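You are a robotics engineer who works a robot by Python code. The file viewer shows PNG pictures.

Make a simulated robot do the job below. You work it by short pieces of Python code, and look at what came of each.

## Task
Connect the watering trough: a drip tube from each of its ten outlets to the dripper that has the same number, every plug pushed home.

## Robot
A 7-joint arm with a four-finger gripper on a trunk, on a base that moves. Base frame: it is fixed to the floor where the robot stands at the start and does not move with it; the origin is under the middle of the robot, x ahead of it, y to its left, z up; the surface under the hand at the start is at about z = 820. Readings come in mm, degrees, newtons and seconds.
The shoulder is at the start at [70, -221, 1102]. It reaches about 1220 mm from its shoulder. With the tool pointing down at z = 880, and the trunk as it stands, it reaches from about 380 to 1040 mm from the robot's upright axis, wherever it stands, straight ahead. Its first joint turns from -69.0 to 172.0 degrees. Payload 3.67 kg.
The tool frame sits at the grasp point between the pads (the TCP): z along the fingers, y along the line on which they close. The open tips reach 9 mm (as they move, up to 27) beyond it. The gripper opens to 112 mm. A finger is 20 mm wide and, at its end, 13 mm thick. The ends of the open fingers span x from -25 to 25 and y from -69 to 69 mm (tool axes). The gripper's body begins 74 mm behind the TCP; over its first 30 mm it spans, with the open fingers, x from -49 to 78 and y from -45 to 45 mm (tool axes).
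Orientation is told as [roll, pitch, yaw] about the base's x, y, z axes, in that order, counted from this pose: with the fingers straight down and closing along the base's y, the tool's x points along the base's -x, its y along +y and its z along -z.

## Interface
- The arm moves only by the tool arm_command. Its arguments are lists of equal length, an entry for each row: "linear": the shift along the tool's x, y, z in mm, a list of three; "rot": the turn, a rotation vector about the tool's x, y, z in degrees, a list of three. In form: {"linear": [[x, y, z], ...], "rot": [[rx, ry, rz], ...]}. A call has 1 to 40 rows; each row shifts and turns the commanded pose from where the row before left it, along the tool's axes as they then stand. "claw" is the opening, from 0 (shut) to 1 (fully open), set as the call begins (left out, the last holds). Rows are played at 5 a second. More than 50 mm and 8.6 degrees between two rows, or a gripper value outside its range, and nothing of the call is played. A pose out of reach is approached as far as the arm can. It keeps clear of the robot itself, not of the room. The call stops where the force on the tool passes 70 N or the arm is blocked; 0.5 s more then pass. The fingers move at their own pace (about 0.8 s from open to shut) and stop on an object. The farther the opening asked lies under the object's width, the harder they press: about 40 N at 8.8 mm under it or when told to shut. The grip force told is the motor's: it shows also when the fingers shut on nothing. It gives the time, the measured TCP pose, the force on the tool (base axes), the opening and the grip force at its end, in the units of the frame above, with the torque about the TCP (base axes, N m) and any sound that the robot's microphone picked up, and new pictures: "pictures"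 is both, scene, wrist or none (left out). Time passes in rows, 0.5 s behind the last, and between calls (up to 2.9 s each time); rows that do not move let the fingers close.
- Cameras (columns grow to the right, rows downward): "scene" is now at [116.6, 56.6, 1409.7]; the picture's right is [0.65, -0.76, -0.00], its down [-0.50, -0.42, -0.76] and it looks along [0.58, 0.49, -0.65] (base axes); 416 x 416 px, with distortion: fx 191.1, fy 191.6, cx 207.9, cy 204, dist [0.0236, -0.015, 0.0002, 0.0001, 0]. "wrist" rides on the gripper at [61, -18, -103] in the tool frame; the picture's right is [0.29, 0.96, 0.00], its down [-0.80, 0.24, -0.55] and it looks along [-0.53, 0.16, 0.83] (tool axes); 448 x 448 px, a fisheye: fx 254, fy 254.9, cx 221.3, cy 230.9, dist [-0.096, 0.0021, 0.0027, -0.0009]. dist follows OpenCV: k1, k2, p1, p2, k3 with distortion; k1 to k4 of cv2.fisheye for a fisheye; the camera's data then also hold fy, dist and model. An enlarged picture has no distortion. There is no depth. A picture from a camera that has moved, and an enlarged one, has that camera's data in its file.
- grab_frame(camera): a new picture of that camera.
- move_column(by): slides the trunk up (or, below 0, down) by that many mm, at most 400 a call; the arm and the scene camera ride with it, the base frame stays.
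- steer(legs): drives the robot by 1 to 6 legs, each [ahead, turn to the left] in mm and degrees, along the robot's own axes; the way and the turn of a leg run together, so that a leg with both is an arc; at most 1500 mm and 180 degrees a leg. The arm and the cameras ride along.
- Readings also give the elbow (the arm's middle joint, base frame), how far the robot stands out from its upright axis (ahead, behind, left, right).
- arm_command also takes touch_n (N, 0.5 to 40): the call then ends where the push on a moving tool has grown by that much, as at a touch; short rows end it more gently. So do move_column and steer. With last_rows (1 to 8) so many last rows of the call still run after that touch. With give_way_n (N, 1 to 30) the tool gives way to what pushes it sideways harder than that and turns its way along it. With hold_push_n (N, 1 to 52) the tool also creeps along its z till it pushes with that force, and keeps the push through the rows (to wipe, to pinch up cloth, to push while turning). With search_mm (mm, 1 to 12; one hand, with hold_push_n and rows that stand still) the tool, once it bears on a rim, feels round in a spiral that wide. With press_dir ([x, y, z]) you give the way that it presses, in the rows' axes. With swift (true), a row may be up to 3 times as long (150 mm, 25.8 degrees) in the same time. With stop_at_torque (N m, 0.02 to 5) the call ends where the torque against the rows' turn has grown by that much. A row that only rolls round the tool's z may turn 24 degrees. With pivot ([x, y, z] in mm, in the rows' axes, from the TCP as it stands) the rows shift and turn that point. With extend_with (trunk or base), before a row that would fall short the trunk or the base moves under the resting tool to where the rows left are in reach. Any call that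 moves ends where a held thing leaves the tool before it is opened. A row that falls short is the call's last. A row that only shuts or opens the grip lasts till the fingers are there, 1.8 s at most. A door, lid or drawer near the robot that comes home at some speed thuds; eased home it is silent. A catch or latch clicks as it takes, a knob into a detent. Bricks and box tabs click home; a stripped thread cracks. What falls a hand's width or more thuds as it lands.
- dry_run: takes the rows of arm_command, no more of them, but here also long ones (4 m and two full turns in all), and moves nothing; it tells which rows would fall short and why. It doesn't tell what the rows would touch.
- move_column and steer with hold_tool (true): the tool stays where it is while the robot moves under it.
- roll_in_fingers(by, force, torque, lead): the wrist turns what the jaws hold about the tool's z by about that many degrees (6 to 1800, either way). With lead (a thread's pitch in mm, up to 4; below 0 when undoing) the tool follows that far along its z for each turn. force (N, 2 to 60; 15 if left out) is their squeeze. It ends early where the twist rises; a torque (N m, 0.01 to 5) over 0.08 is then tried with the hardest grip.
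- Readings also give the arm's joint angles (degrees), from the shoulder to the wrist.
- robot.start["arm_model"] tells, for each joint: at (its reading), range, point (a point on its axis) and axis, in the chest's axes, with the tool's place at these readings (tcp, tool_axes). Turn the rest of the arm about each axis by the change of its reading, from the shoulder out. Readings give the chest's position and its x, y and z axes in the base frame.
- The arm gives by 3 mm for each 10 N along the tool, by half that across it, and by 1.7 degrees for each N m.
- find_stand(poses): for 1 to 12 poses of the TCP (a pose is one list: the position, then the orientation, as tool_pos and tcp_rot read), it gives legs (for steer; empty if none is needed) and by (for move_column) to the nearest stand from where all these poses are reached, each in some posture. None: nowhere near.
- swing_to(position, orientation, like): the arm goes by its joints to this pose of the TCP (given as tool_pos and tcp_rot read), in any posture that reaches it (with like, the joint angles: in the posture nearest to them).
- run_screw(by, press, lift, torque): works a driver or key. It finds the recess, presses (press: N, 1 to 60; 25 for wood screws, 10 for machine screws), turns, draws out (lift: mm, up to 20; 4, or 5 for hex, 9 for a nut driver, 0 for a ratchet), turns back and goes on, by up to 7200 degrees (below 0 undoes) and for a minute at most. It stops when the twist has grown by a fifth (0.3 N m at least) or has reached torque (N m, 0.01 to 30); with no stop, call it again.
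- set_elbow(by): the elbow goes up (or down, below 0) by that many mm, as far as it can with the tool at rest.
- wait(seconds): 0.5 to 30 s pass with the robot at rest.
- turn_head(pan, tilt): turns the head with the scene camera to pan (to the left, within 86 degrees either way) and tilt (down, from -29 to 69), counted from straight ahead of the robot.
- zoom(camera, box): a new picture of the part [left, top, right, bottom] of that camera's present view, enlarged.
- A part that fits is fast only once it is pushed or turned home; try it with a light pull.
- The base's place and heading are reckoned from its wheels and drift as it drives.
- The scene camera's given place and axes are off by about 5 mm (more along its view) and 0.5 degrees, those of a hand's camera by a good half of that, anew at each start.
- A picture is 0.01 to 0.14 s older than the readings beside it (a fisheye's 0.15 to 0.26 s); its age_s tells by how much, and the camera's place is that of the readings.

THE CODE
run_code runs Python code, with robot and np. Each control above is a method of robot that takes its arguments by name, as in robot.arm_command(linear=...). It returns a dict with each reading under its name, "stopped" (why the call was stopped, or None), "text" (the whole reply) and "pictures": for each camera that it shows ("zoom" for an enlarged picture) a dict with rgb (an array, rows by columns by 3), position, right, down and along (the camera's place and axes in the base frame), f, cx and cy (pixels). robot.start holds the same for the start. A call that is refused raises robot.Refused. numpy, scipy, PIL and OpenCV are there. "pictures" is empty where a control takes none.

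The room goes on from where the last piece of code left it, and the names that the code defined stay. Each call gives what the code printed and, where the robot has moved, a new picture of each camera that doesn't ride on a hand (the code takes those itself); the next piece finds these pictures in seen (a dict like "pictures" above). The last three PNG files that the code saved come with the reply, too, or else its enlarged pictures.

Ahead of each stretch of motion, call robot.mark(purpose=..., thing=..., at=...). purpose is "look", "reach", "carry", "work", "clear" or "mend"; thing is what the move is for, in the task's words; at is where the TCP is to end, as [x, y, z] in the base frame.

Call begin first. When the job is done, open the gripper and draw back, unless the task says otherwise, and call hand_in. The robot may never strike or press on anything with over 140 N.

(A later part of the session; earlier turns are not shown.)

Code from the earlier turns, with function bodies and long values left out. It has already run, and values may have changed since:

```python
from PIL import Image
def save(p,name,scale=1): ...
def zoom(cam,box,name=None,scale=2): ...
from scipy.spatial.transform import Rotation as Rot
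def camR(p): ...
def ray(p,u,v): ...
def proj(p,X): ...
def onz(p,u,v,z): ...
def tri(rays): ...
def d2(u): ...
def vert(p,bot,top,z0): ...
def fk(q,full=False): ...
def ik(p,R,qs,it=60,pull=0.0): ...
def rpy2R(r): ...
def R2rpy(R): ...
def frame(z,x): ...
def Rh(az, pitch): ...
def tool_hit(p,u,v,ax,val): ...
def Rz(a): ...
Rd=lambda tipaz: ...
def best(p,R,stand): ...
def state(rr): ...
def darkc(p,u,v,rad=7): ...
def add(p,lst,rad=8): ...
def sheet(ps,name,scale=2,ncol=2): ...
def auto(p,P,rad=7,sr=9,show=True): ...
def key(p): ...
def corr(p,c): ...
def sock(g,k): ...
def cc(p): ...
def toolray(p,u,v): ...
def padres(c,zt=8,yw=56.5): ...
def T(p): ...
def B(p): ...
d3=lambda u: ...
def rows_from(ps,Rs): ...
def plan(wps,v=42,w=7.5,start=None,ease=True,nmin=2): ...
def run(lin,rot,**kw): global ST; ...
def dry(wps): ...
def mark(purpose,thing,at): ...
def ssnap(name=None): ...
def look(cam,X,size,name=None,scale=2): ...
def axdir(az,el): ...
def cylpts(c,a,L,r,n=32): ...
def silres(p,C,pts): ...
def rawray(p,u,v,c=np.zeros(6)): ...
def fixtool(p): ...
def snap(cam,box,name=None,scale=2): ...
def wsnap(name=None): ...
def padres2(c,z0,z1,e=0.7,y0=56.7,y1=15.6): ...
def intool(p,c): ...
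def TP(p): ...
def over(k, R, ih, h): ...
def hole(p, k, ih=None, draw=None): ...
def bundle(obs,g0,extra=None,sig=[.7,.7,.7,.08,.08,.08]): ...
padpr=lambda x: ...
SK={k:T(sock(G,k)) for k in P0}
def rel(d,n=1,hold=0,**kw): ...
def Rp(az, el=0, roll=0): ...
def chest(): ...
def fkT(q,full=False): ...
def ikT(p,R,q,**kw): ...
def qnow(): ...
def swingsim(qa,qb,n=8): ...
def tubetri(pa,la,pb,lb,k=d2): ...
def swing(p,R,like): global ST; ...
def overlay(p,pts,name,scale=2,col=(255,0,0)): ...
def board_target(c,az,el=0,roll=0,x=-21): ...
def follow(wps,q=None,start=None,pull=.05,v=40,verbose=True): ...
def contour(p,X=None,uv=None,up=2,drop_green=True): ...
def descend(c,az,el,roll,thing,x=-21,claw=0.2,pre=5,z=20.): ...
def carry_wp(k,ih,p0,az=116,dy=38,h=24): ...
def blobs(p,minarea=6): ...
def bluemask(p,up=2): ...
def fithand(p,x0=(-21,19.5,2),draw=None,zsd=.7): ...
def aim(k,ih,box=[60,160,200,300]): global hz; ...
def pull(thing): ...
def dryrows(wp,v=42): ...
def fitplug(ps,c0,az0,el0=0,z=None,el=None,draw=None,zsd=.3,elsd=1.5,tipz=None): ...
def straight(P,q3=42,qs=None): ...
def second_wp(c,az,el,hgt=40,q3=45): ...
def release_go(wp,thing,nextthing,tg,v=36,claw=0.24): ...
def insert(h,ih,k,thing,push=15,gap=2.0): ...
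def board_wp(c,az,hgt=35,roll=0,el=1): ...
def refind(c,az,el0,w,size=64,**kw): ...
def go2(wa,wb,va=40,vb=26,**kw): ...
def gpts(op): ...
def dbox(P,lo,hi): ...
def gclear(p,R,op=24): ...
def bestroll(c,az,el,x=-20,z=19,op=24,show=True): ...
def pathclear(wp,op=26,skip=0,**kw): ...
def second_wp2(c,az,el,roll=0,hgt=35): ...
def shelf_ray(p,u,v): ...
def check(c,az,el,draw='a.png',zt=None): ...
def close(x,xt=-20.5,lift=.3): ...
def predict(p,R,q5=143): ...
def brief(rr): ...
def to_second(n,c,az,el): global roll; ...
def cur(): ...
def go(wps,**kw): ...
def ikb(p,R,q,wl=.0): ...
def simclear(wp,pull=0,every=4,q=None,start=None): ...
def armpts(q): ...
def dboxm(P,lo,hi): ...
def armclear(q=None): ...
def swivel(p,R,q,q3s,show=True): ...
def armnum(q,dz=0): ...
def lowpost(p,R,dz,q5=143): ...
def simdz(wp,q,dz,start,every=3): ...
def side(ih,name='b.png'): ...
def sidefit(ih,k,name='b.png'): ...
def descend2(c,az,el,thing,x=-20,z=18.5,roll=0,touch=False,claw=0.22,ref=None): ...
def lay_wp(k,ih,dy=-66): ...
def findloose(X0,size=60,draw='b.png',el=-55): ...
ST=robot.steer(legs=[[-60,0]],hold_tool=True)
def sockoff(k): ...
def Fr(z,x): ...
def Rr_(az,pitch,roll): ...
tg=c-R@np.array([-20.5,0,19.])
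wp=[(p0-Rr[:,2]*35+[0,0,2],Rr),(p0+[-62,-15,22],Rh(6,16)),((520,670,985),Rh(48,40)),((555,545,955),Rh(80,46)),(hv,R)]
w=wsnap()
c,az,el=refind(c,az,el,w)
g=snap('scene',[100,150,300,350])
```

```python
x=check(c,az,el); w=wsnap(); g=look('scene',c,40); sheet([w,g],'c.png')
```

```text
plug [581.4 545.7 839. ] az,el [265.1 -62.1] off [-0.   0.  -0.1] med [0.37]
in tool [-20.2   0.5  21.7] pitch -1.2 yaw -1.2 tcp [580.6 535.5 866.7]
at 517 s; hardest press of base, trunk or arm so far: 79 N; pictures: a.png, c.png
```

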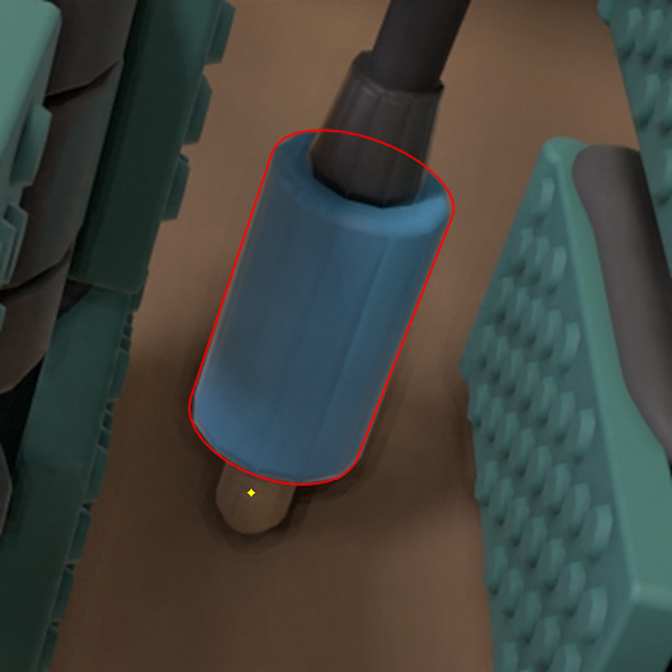

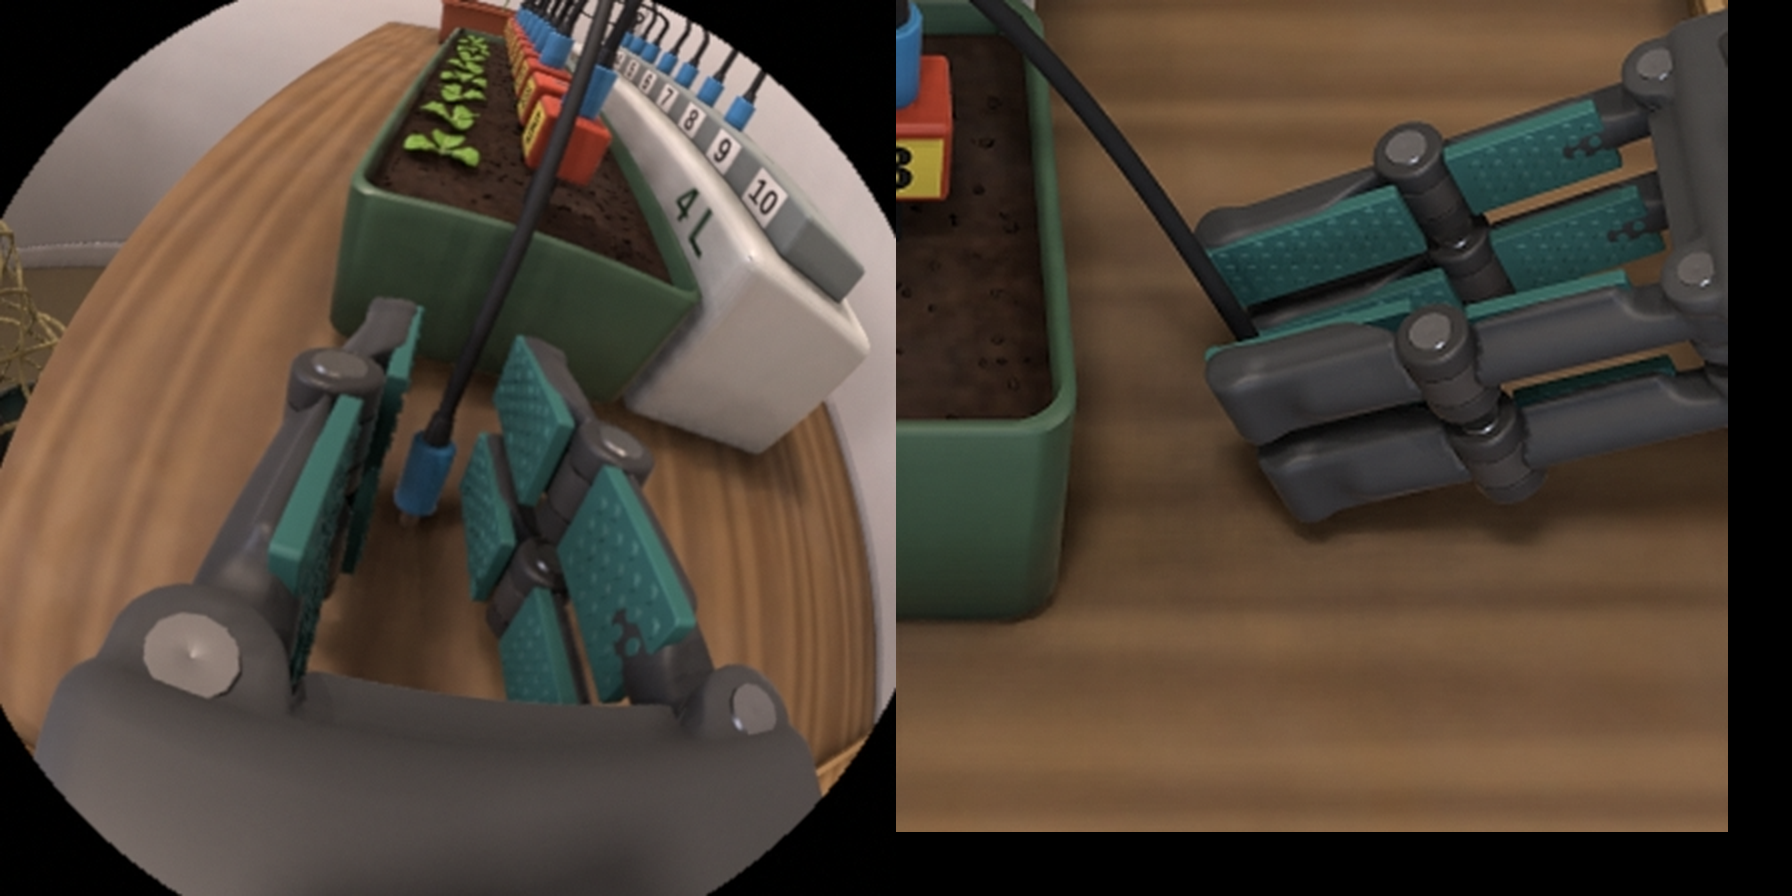

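```python
close(x,xt=-20.8,lift=-1.5)
```

```text
t=517.4 pos=[581.5 538.1 865.7] F=[ 0.  -0.3  0. ] w=24.2 q=[97, 70, 48, 110, -6, -30, 68] stop=
    ['stops so far: 2']
t=518.1 pos=[581.  537.9 865.8] F=[-0.2 -0.2 -1. ] w=12.9 q=[97, 70, 48, 110, -6, -30, 68] stop=
    ['mean force: [0.31, -0.19, 0.47]', 'stops so far: 2']
at 518 s; hardest press of base, trunk or arm so far: 79 N; pictures: scene
```

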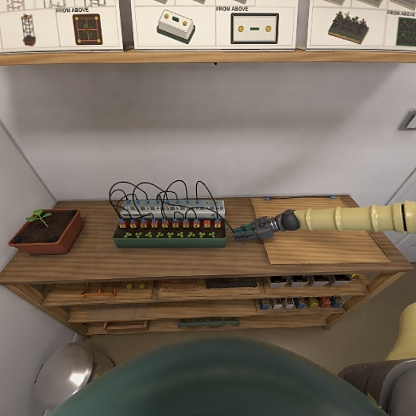

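```python
hh=snap('wrist',[185,210,245,270]);ih=fithand(hh,x0=(-20.8,21,0),draw='a.png');print(ih,cur())
print(SK['d7'],SK['o9'],SK['o8'],SK['d10'])
g=snap('scene',[140,165,250,275],'b.png')
```

```text
in hand x,z,pitch,y [-24.3  21.    0.1   0.3] med 0.74 68
[-24.3  21.    0.1   0.3] (array([581. , 537.9, 865.8]), array([[ 0. ,  1. ,  0. ],
       [ 0.4, -0. ,  0.9],
       [ 0.9, -0. , -0.4]]))
[600.7 776.8 925.5] [703.6 684.9 945.6] [703.5 731.  945.6] [601.1 638.6 925.5]
at 518 s; hardest press of base, trunk or arm so far: 79 N; pictures: a.png, b.png
```

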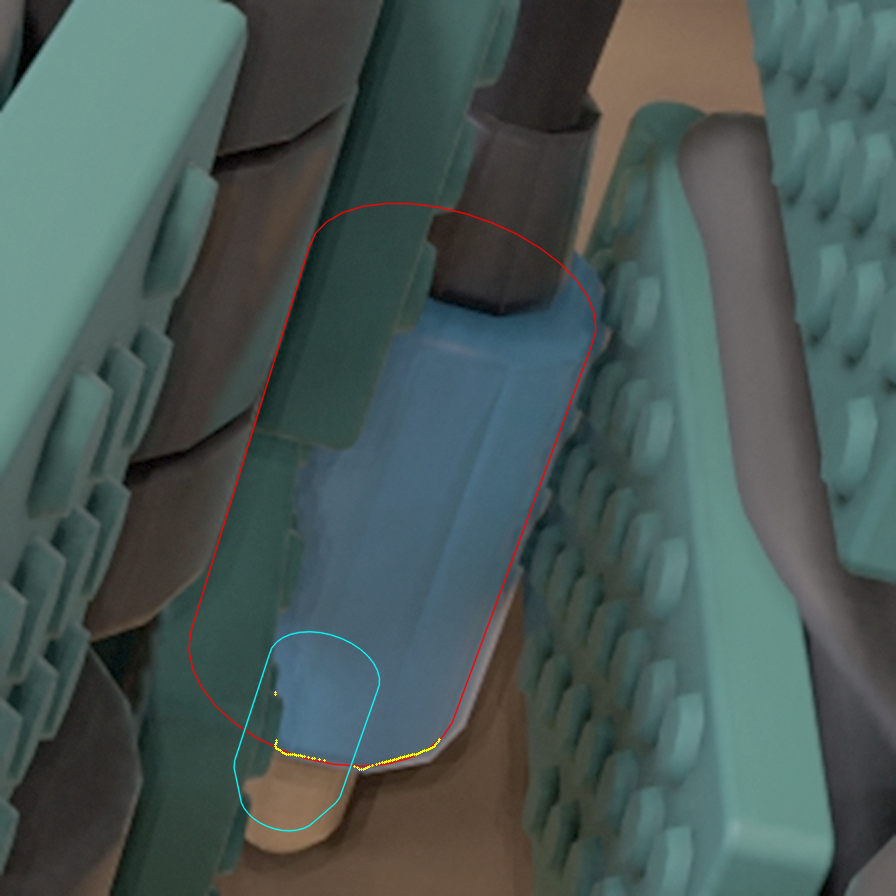

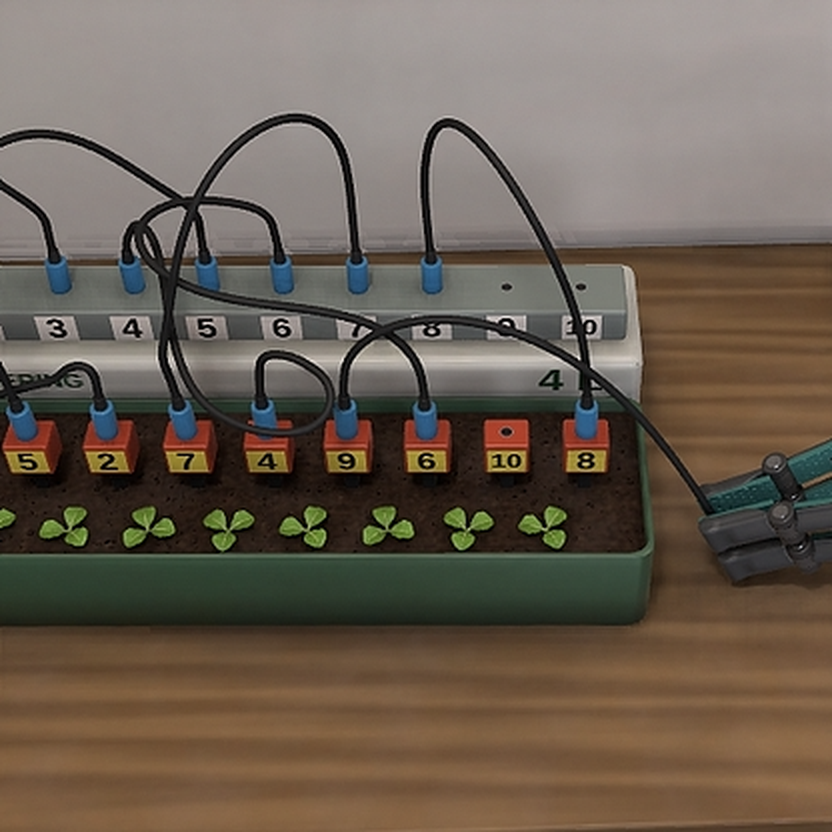

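```python
ih=np.array([-22.0,18.5,0.,0.3])
Ro=Rh(116,ih[2]);hvo=over('o9',Ro,ih,24)-Ro[:,1]*1.5
wp=[((583,556,955),Rh(88,19)),((590,588,1070),Rh(93,8)),((652,616,1112),Rh(105,2)),((707,655,1085),Rh(114,0)),(hvo+[0,-1,28],Ro),(hvo,Ro)]
print(hvo);dryrows(wp,30);simclear(wp)
```

```text
[ 710.4  667.7 1002.3]
18 every row is in reach
[97, 70, 49, 110, -6, -30, 68] 0 elbow [ 312.   37. 1239.] wrist [575. 340. 973.] axis to manifold,drippers,bench,shelf [290. 284. 143. 392.]
[100, 73, 53, 113, -2, -33, 70] 0 elbow [ 293.   24. 1249.] wrist [ 578.  348. 1036.] axis to manifold,drippers,bench,shelf [294. 293. 206. 387.]
[102, 73, 58, 114, 4, -39, 71] 0 elbow [ 296.   27. 1259.] wrist [ 597.  365. 1094.] axis to manifold,drippers,bench,shelf [298. 306. 264. 355.]
[100, 63, 63, 100, 11, -57, 70] 0 elbow [ 368.   83. 1270.] wrist [ 700.  399. 1121.] axis to manifold,drippers,bench,shelf [275. 307. 291. 297.]
[94, 49, 65, 82, 13, -73, 68] 0 elbow [ 449.  177. 1246.] wrist [ 800.  457. 1075.] axis to manifold,drippers,bench,shelf [212. 287. 245. 283.]
[88, 46, 65, 77, 12, -75, 63] 0 elbow [ 464.  203. 1210.] wrist [ 807.  469. 1002.] axis to manifold,drippers,bench,shelf [171. 255. 172. 308.]
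at 518 s; hardest press of base, trunk or arm so far: 79 N; pictures: scene
```

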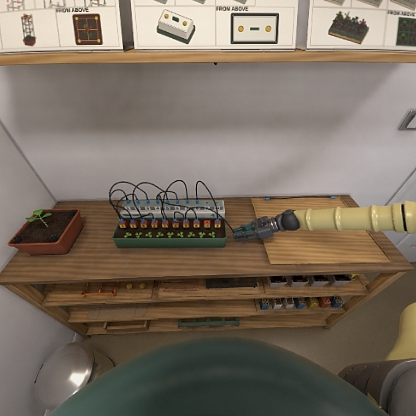

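```python
mark('carry','drip tube 9, outlet plug',hvo);go(wp,v=30)
```

```text
t=522.0 pos=[ 710.1  667.9 1003.9] F=[ 0.9 -0.  -0.1] w=12.9 q=[88, 46, 65, 77, 12, -76, 63] stop=
    ['stops so far: 2']
at 522 s; hardest press of base, trunk or arm so far: 79 N; pictures: scene
```

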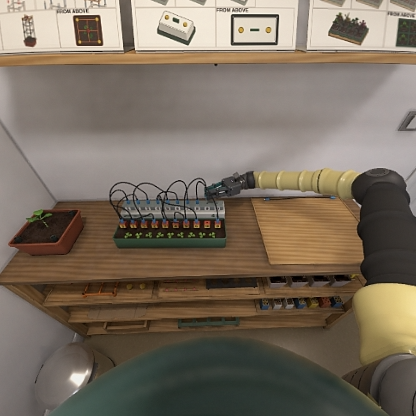

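```python
ih,hl,w,g=aim('o9',ih,[140,165,260,285]);print(ih,hl)
ih2=sidefit(ih,'o9');print(ih2)
```

```text
in hand x,z,pitch,y [-22.2  18.5  -0.   -0. ] med 0.77 73
hole o9 off [-0.9, 0.25] r 3.61 n 44 score 1762 in tool [-60.    0.7  19.2]
[-22.2  18.5  -0.   -0. ] [-60.    0.7  19.2]
off [-1.  -0.4] [[19.0, 2.6478115574558387, 1.7678051413913694], [21.0, 16.367147259178978, 1.1354082721324177], [23.0, 29.379099493099375, 0.7970403212872992], [25.0, 43.17756390500199, 1.7510627590330696]] z 18.6
in hand x,z,pitch,y [-22.2  18.6  -0.1   0. ] med 0.73 75
[-22.2  18.6  -0.1   0. ]
at 522 s; hardest press of base, trunk or arm so far: 79 N; pictures: a.png, c.png, b.png
```

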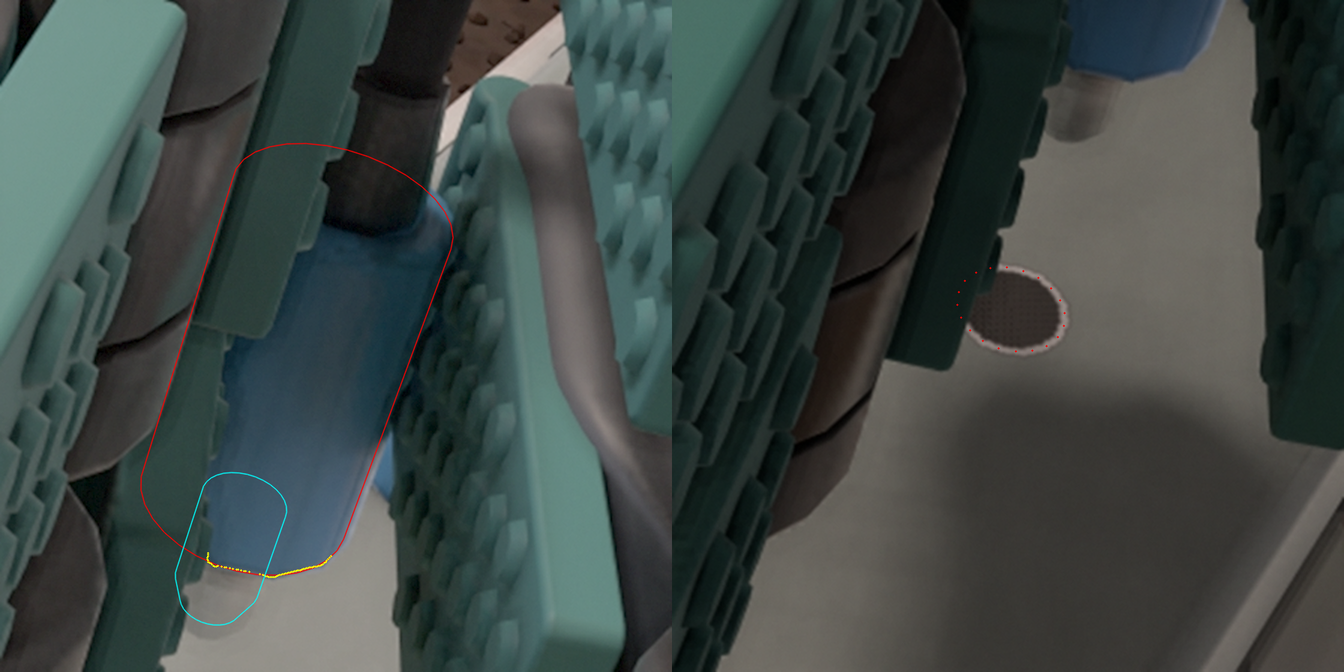

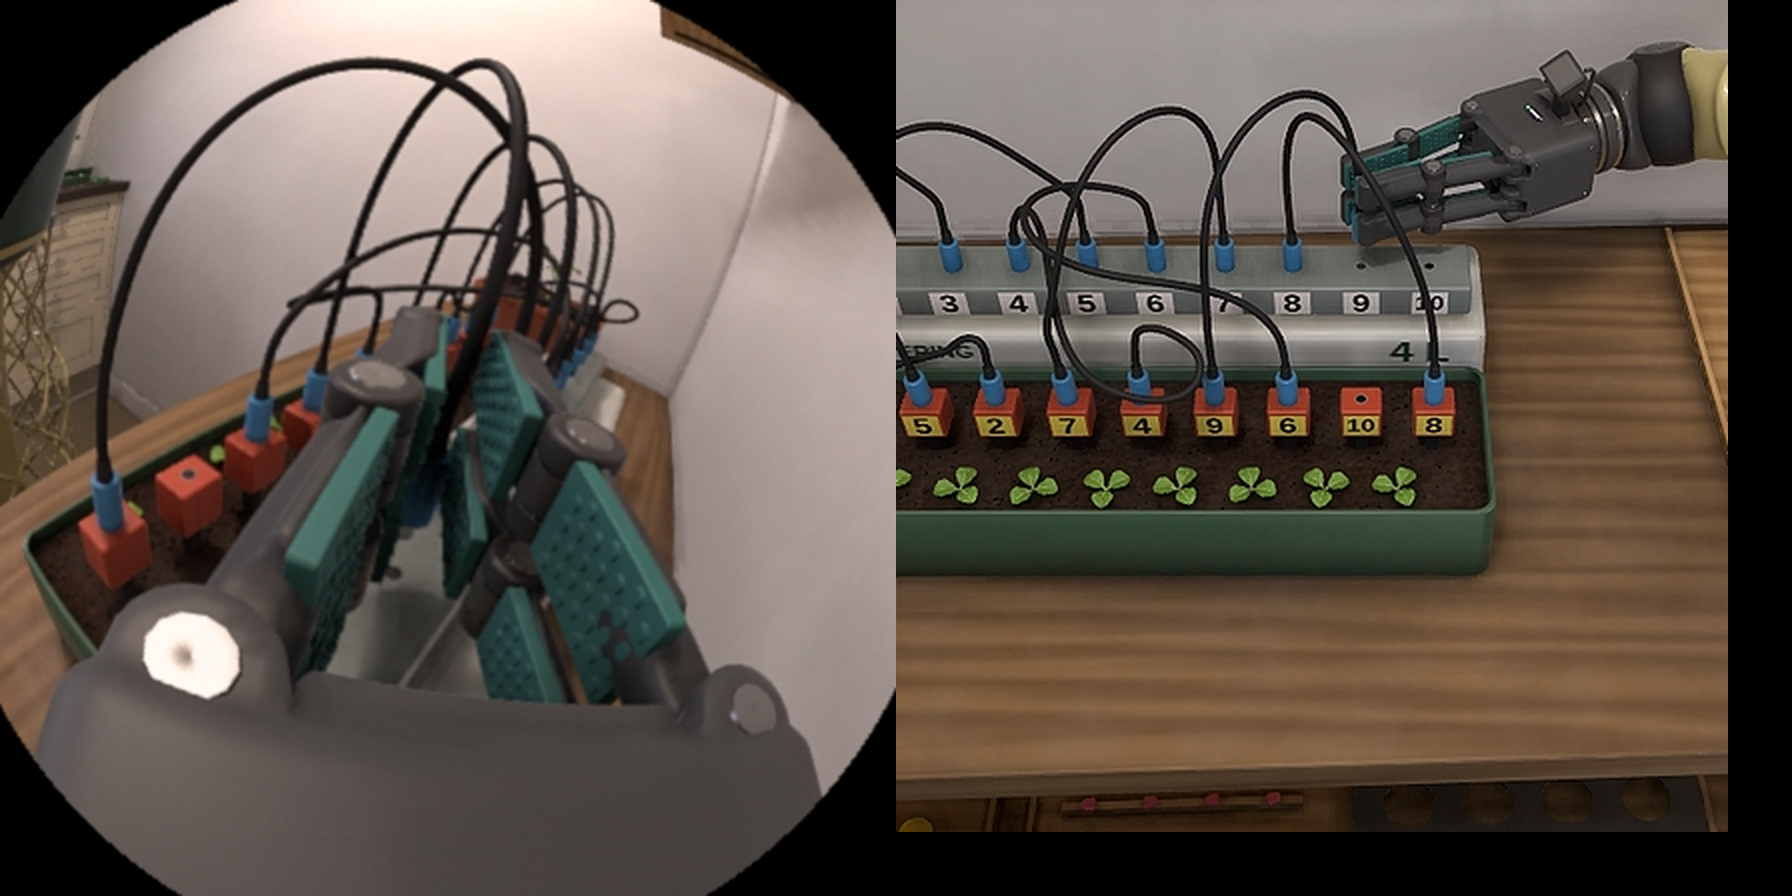

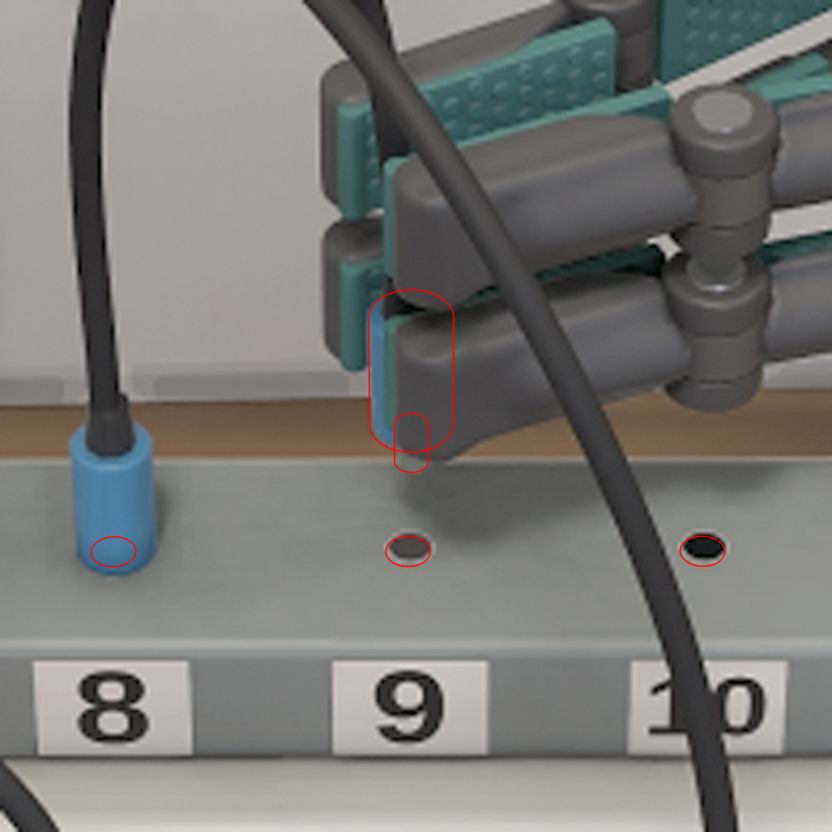

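```python
ih=ih2;ok=insert(hl,ih,'o9','drip tube 9 plug into outlet 9');print(ok)
```

```text
move [-16.3   0.7   0.6]
t=525.5 pos=[711.1 668.  978.3] F=[-1.2 -1.4  1.4] w=12.9 q=[87, 45, 64, 76, 13, -76, 61] stop=stopped in row 15: the force on the tool changed by as much as
    ['heard: snap', 'stops so far: 2']
shoulder over socket [-0.7 -0.2 -0.3]
t=526.8 pos=[710.9 668.  978.5] F=[ 1.  -0.  -3.1] w=12.9 q=[87, 45, 64, 76, 12, -76, 61] stop=stopped in row 3: the force on the tool changed by as much as 
    ['stops so far: 2']
True
at 527 s; hardest press of base, trunk or arm so far: 79 N; pictures: scene
```

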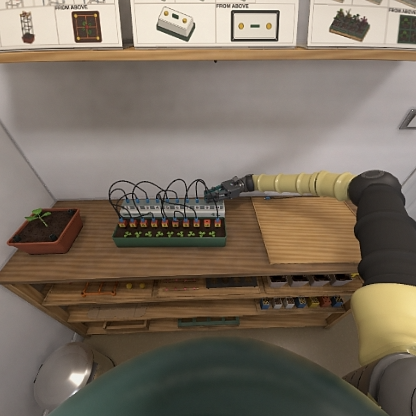

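```python
g=look('scene',np.array([860.6,343.7,835.5]),40,'a.png')
for r in (-9,9):
    print(r,Rp(90,2,r).round(2))
```

```text
-9 [[-0.  -1.   0.2]
 [-1.   0.   0. ]
 [-0.  -0.2 -1. ]]
9 [[-0.  -1.  -0.2]
 [-1.  -0.   0. ]
 [-0.   0.2 -1. ]]
at 527 s; hardest press of base, trunk or arm so far: 79 N; pictures: a.png
```

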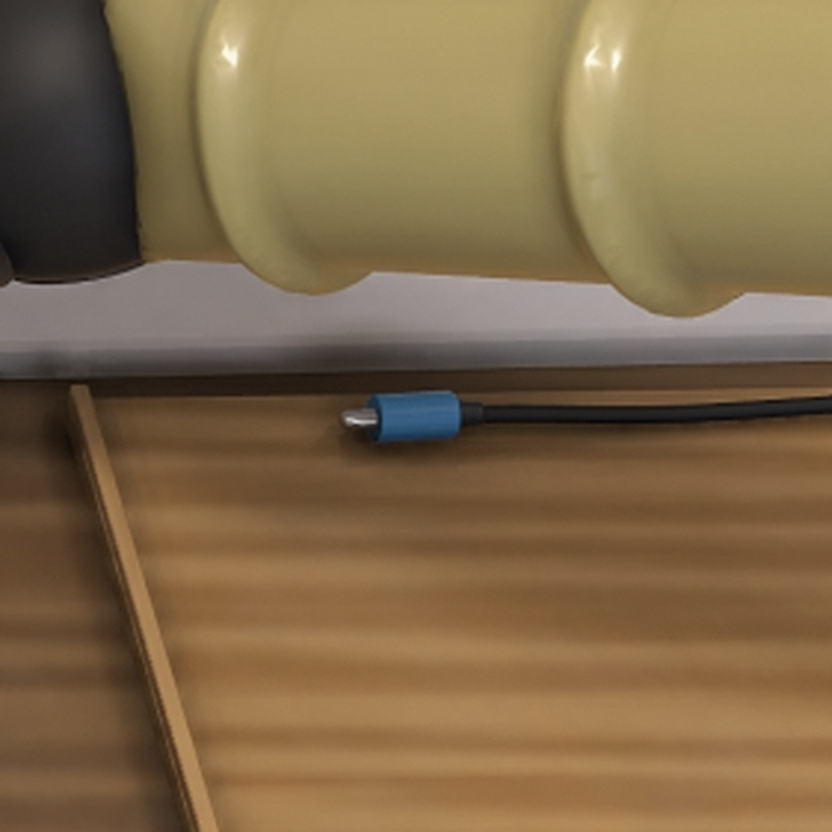

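```python
for uv,z in (((400,372),820),((400,392),829),((100,379),820),((800,364),820)):
    print(T(onz(cc(g),*uv,z)))
c,az,el=fitplug([look('scene',np.array([860.6,343.7,835.5]),30)],np.array([860.6,343.7,835.5]),90,-1,z=835.5,zsd=.3,el=-1,elsd=2)
roll=-10
p0,Rr,R,tg,hv,xa,a0=board_wp(c,az,el=2,roll=roll);print(R[:,2],tg,hv)
Rm=Rp(az,2,roll*1.6)
wp=[(p0-Rr[:,2]*35+[0,0,3],Rr),(p0-Rr[:,2]*85+[-18,0,30],Rh(104,10)),((695,520,1005),Rh(52,28)),((750,445,980),Rh(-3,52)),(hv+[-28,18,28],Rot.from_rotvec([0,np.radians(-12),0]).as_matrix()@Rh(-68,84)),(hv,R)]
dryrows(wp,44);pathclear(wp);q=simclear(wp)
ps,Rs=plan(wp,v=12,w=3);print('max X of hand',[(round((p+gpts(26)@R_.T)[:,0].max())) for p,R_ in zip(ps[::4],Rs[::4])], (tg+gpts(24)@R.T)[:,0].max())
```

```text
[750.7 268.  820. ]
[727.9 277.3 829. ]
[745.6 421.1 820. ]
[756.7  62.7 820. ]
plug [860.2 344.4 835.5] az,el [93.7 -0.8] off [-0.  -0.1  1.8] med [0.16]
[ 0.2  0.  -1. ] [858.2 322.6 854.4] [852.2 321.  888.9]
33 every row is in reach
path clearance bench,trough,drippers [38.4 66.2 60.3] [78  0  0] 79
[87, 45, 64, 75, 12, -77, 61] 0 elbow [ 467.  208. 1199.] wrist [814. 459. 980.] axis to manifold,drippers,bench,shelf [176. 259. 150. 317.]
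[94, 53, 61, 81, 9, -67, 66] 0 elbow [ 429.  149. 1238.] wrist [ 794.  389. 1036.] axis to manifold,drippers,bench,shelf [247. 311. 206. 303.]
[99, 61, 58, 92, 6, -50, 71] 0 elbow [ 382.   96. 1259.] wrist [ 736.  356. 1062.] axis to manifold,drippers,bench,shelf [279. 320. 232. 310.]
[105, 67, 53, 103, 3, -30, 78] 0 elbow [ 335.   57. 1274.] wrist [ 668.  346. 1081.] axis to manifold,drippers,bench,shelf [297. 319. 251. 325.]
[117, 70, 41, 113, -1, -11, 87] 0 elbow [ 305.   38. 1301.] wrist [ 606.  354. 1098.] axis to manifold,drippers,bench,shelf [307. 317. 268. 329.]
[130, 66, 27, 119, 4, 7, 92] 0 elbow [ 302.   47. 1352.] wrist [ 567.  371. 1115.] axis to manifold,drippers,bench,shelf [313. 313. 285. 311.]
[135, 60, 19, 121, 15, 19, 97] 0 elbow [ 319.   78. 1404.] wrist [ 559.  392. 1130.] axis to manifold,drippers,bench,shelf [309. 307. 300. 278.]
[137, 52, 16, 120, 28, 28, 102] 0 elbow [ 345.  125. 1451.] wrist [ 571.  418. 1143.] axis to manifold,drippers,bench,shelf [295. 297. 313. 239.]
[137, 43, 14, 116, 43, 33, 106] 0 elbow [ 372.  185. 1490.] wrist [ 598.  442. 1152.] axis to manifold,drippers,bench,shelf [277. 287. 322. 199.]
[135, 39, 14, 112, 58, 35, 108] 0 elbow [ 388.  216. 1500.] wrist [ 631.  447. 1155.] axis to manifold,drippers,bench,shelf [269. 287. 325. 177.]
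[133, 40, 14, 107, 71, 35, 109] 0 elbow [ 395.  215. 1488.] wrist [ 665.  430. 1152.] axis to manifold,drippers,bench,shelf [274. 300. 322. 168.]
[131, 41, 16, 101, 84, 37, 109] 0 elbow [ 403.  206. 1467.] wrist [ 702.  407. 1147.] axis to manifold,drippers,bench,shelf [286. 319. 317. 164.]
[127, 43, 19, 94, 96, 40, 110] 0 elbow [ 412.  196. 1438.] wrist [ 741.  380. 1138.] axis to manifold,drippers,bench,shelf [300. 344. 308. 166.]
[122, 45, 23, 86, 107, 44, 111] 0 elbow [ 422.  188. 1405.] wrist [ 780.  350. 1127.] axis to manifold,drippers,bench,shelf [321. 374. 297. 175.]
[116, 47, 28, 79, 118, 45, 111] 0 elbow [ 429.  177. 1366.] wrist [ 812.  314. 1109.] axis to manifold,drippers,bench,shelf [348. 407. 279. 195.]
[115, 47, 29, 78, 118, 46, 112] 0 elbow [ 429.  177. 1363.] wrist [ 814.  311. 1107.] axis to manifold,drippers,bench,shelf [350. 409. 277. 197.]
max X of hand [866, 877, 843, 792, 755, 742, 738, 738, 745, 755, 767, 778, 790, 806, 820, 833, 846, 857, 868, 883] 892.7102840216811
at 527 s; hardest press of base, trunk or arm so far: 79 N; pictures: scene, 953_zoom.png
```

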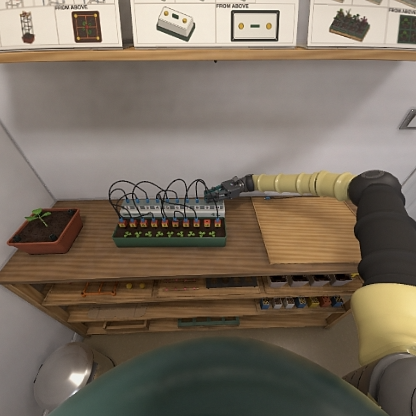

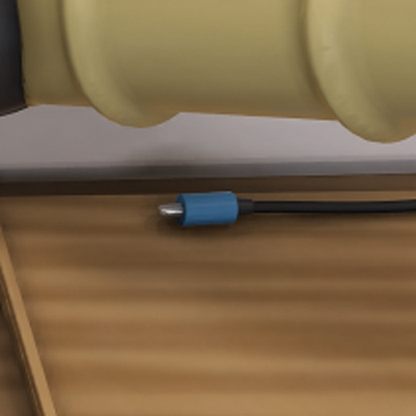

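```python
print(g['rgb'].shape)
for uv,z in (((400,372),820),((400,392),829),((100,379),820),((800,364),820)):
    print(T(onz(cc(g),uv[0]/2,uv[1]/2,z)))
print(T(onz(cc(g),415/2,416/2,835.5)))
P=tg+gpts(24)@R.T;i=np.argsort(-P[:,0])[:8];print(np.c_[gpts(24)[i],P[i]])
w=wsnap();Image.fromarray(w['rgb']).resize((896,896),Image.LANCZOS).save('a.png')
```

```text
(416, 416, 3)
[897.4 336.5 820. ]
[878.  342.7 829. ]
[894.2 421.2 820. ]
[901.  223.1 820. ]
[860.3 343.9 835.5]
[[ 26.  -39.  -32.  892.7 297.4 891.8]
 [  8.7 -39.  -32.  891.6 314.7 892.4]
 [ -8.7 -39.  -32.  890.5 332.  893. ]
 [ 26.  -39.  -48.  890.  296.7 907.6]
 [ 27.  -33.  -16.  889.6 296.8 875. ]
 [-26.  -39.  -32.  889.4 349.3 893.6]
 [ 25.  -25.   26.5 888.9 300.3 831.8]
 [  8.7 -39.  -48.  888.9 314.  908.2]]
at 527 s; hardest press of base, trunk or arm so far: 79 N; pictures: a.png
```

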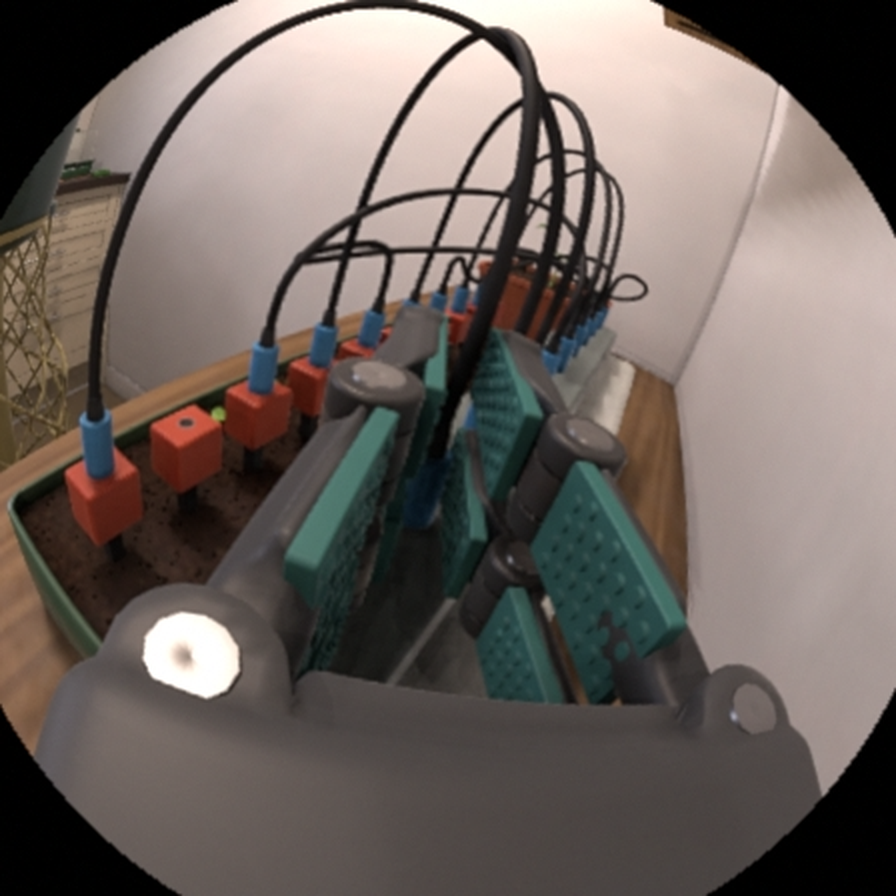

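```python
roll=-8;az=92.5
p0,Rr,R,tg,hv,xa,a0=board_wp(c,az,el=2,roll=roll);print(R[:,2],tg,hv)
wp=[(p0-Rr[:,2]*35+[0,0,3],Rr),(p0-Rr[:,2]*85+[-18,0,30],Rh(104,10)),((695,520,1005),Rh(52,28)),((750,445,980),Rh(-3,52)),(hv+[-28,18,28],Rot.from_rotvec([0,np.radians(-10),0]).as_matrix()@Rh(-68,84)),(hv,R)]
release_go(wp,'drip tube 9 plug in outlet 9','drip tube 10, dripper plug',tg,v=44)
```

```text
[ 0.1  0.  -1. ] [858.4 322.7 854.6] [853.6 321.2 889.2]
t=527.5 pos=[709.8 669.2 978.7] F=[ 0.4  0.1 -0.5] w=27.4 q=[87, 45, 64, 76, 12, -76, 61] stop=
    ['mean force: [0.58, -0.28, -1.19]', 'stops so far: 2']
t=534.4 pos=[854.4 319.5 890. ] F=[-0.7 -0.7  0.2] w=27.4 q=[117, 43, 23, 76, 128, 45, 108] stop=
    ['stops so far: 2']
at 534 s; hardest press of base, trunk or arm so far: 79 N; pictures: scene
```

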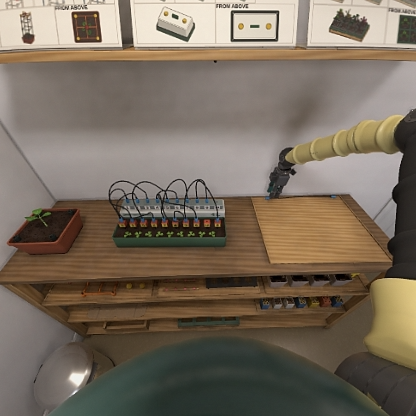

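```python
w=wsnap(); c,az,el=refind(c,az,0,w,z=835.5,zsd=1,el=-1,elsd=3)
g=look('scene',c+[0,0,60],70); sheet([w,g],'c.png')
snap('scene',[100,150,260,310],'b.png');
```

```text
plug [860.9 342.  836.8] az,el [94.5  0.3] off [ 0.  -0.   0.1] med [0.23]
in tool [-19.2   0.9  54.3] tcp [855.3 320.7 890.1]
at 534 s; hardest press of base, trunk or arm so far: 79 N; pictures: a.png, c.png, b.png
```

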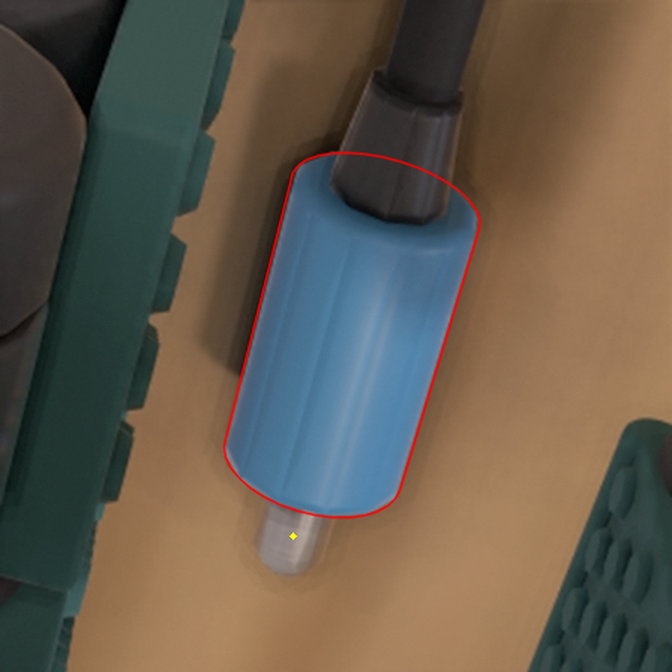

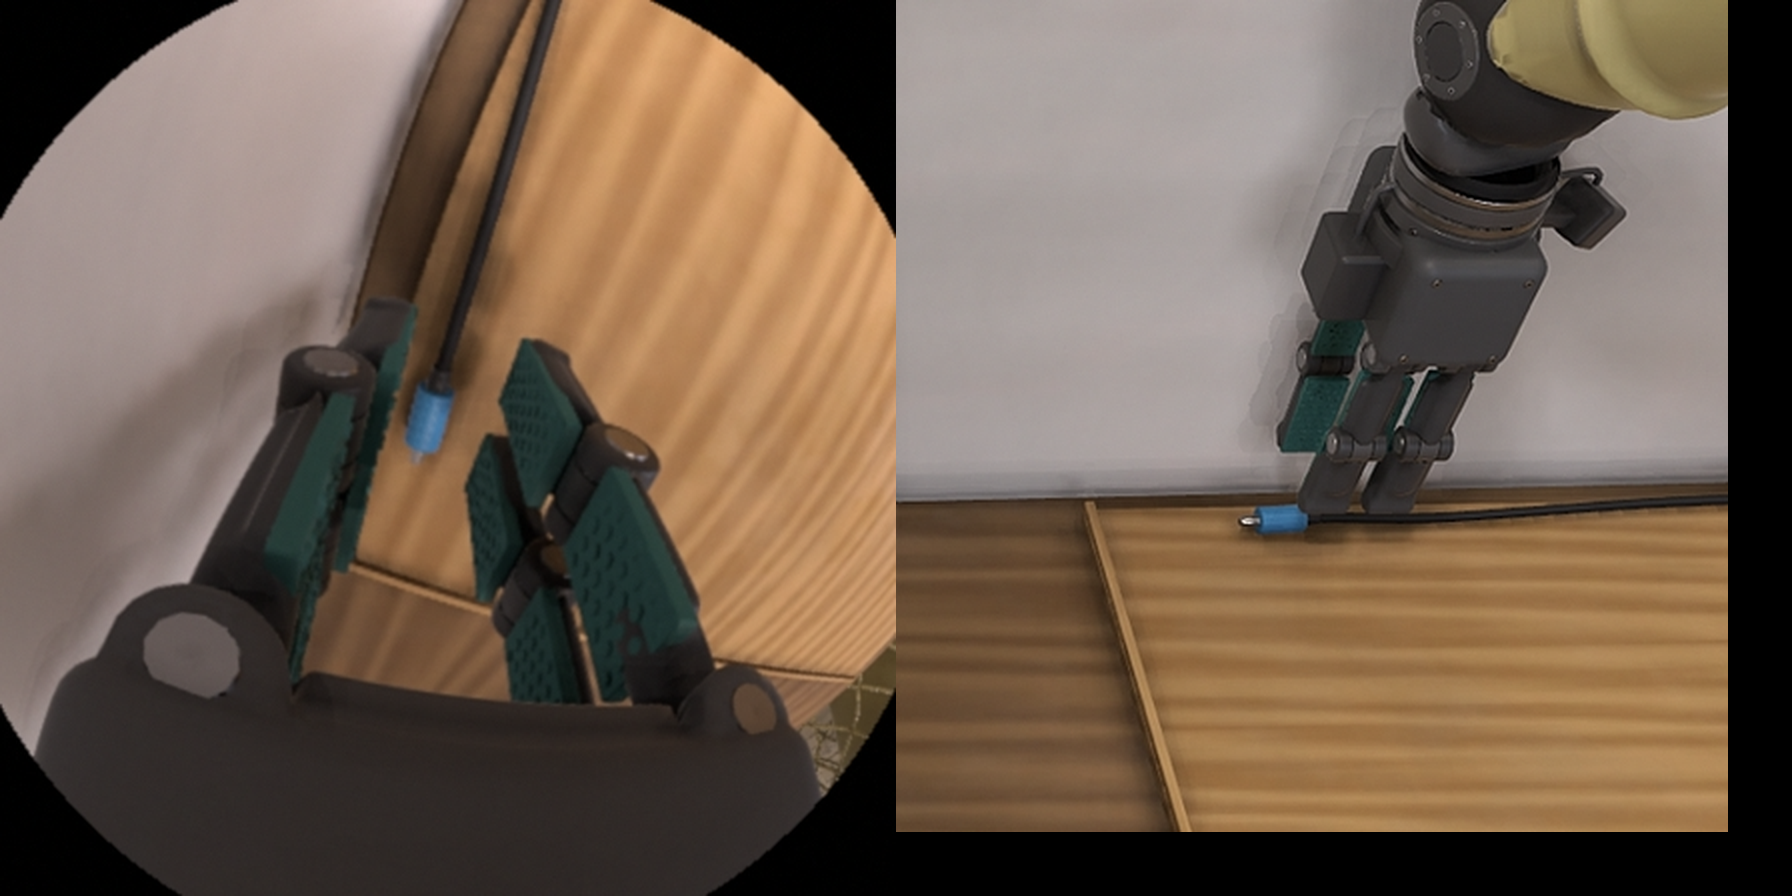

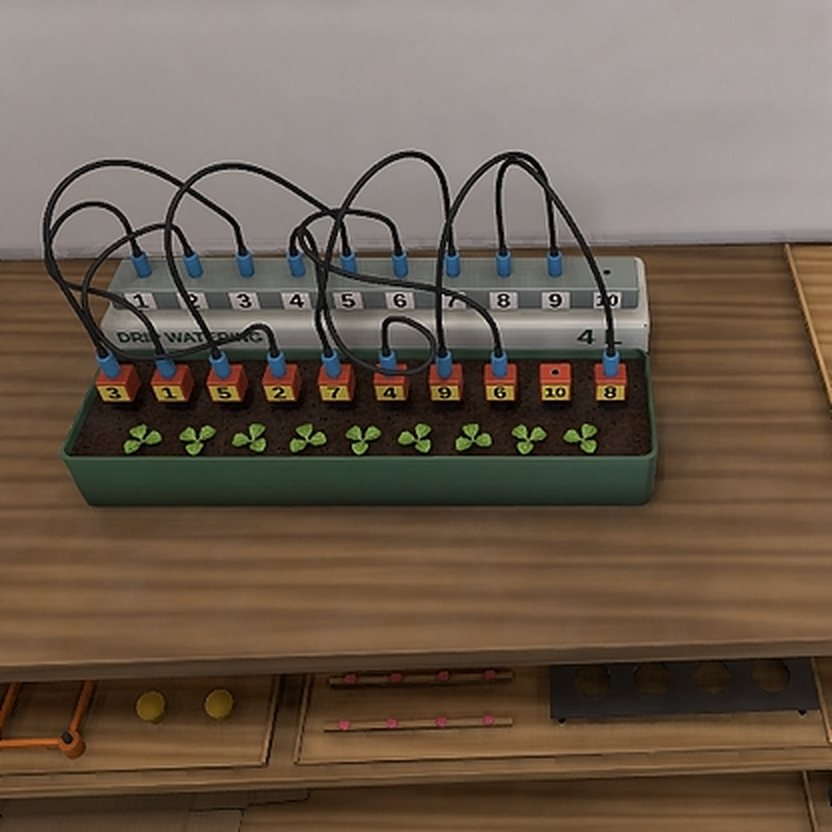

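```python
for uv in ((406,150),(372,255),(455,25)):
    print(T(onz(cc(w),uv[0]/2,uv[1]/2,820)))
print(c,az)
```

```text
[899.8 259.  820. ]
[899.  299.1 820. ]
[901.4 204.6 820. ]
[860.9 342.  836.8] 94.48024567091025
at 534 s; hardest press of base, trunk or arm so far: 79 N; pictures: none, as the robot has not moved
```

```python
c2=c.copy();c2[2]=835.5;c2[1]+=0.8
descend2(c2,93.5,2,'drip tube 10, dripper plug',x=-20.5,z=22.5,touch=True,claw=.19,ref=TP(w),roll=-8)
```

```text
t=535.4 pos=[858.2 319.8 862.5] F=[ 0.5 -0.3 -0.2] w=21.1 q=[114, 43, 24, 74, 128, 43, 106] stop=
    ['stops so far: 2']
t=536.8 pos=[859.3 319.9 857.1] F=[-0.3  0.3  3. ] w=21.1 q=[113, 43, 24, 74, 128, 43, 106] stop=stopped in row 5: the force on the tool changed by as much as 
    ['stops so far: 2']
at 537 s; hardest press of base, trunk or arm so far: 79 N; pictures: scene
```

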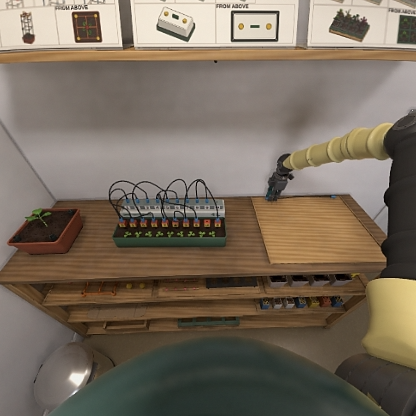

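```python
x=check(c2,az,0); w=wsnap(); g=look('scene',c2+[0,0,10],30); sheet([w,g],'c.png');print(cur(),ST['ft_force'])
```

```text
plug [860.6 342.3 836.3] az,el [95.1  0.9] off [-0.   0.  -0.1] med [0.32]
in tool [-20.6   0.7  23. ] pitch 0.8 yaw 1.7 tcp [859.3 320.9 858.4]
(array([859.3, 319.9, 857.1]), array([[ 0.1, -1. ,  0.1],
       [-1. , -0.1,  0. ],
       [-0. , -0.1, -1. ]])) [-0.4, 0.2, 3.0]
at 537 s; hardest press of base, trunk or arm so far: 79 N; pictures: a.png, c.png
```

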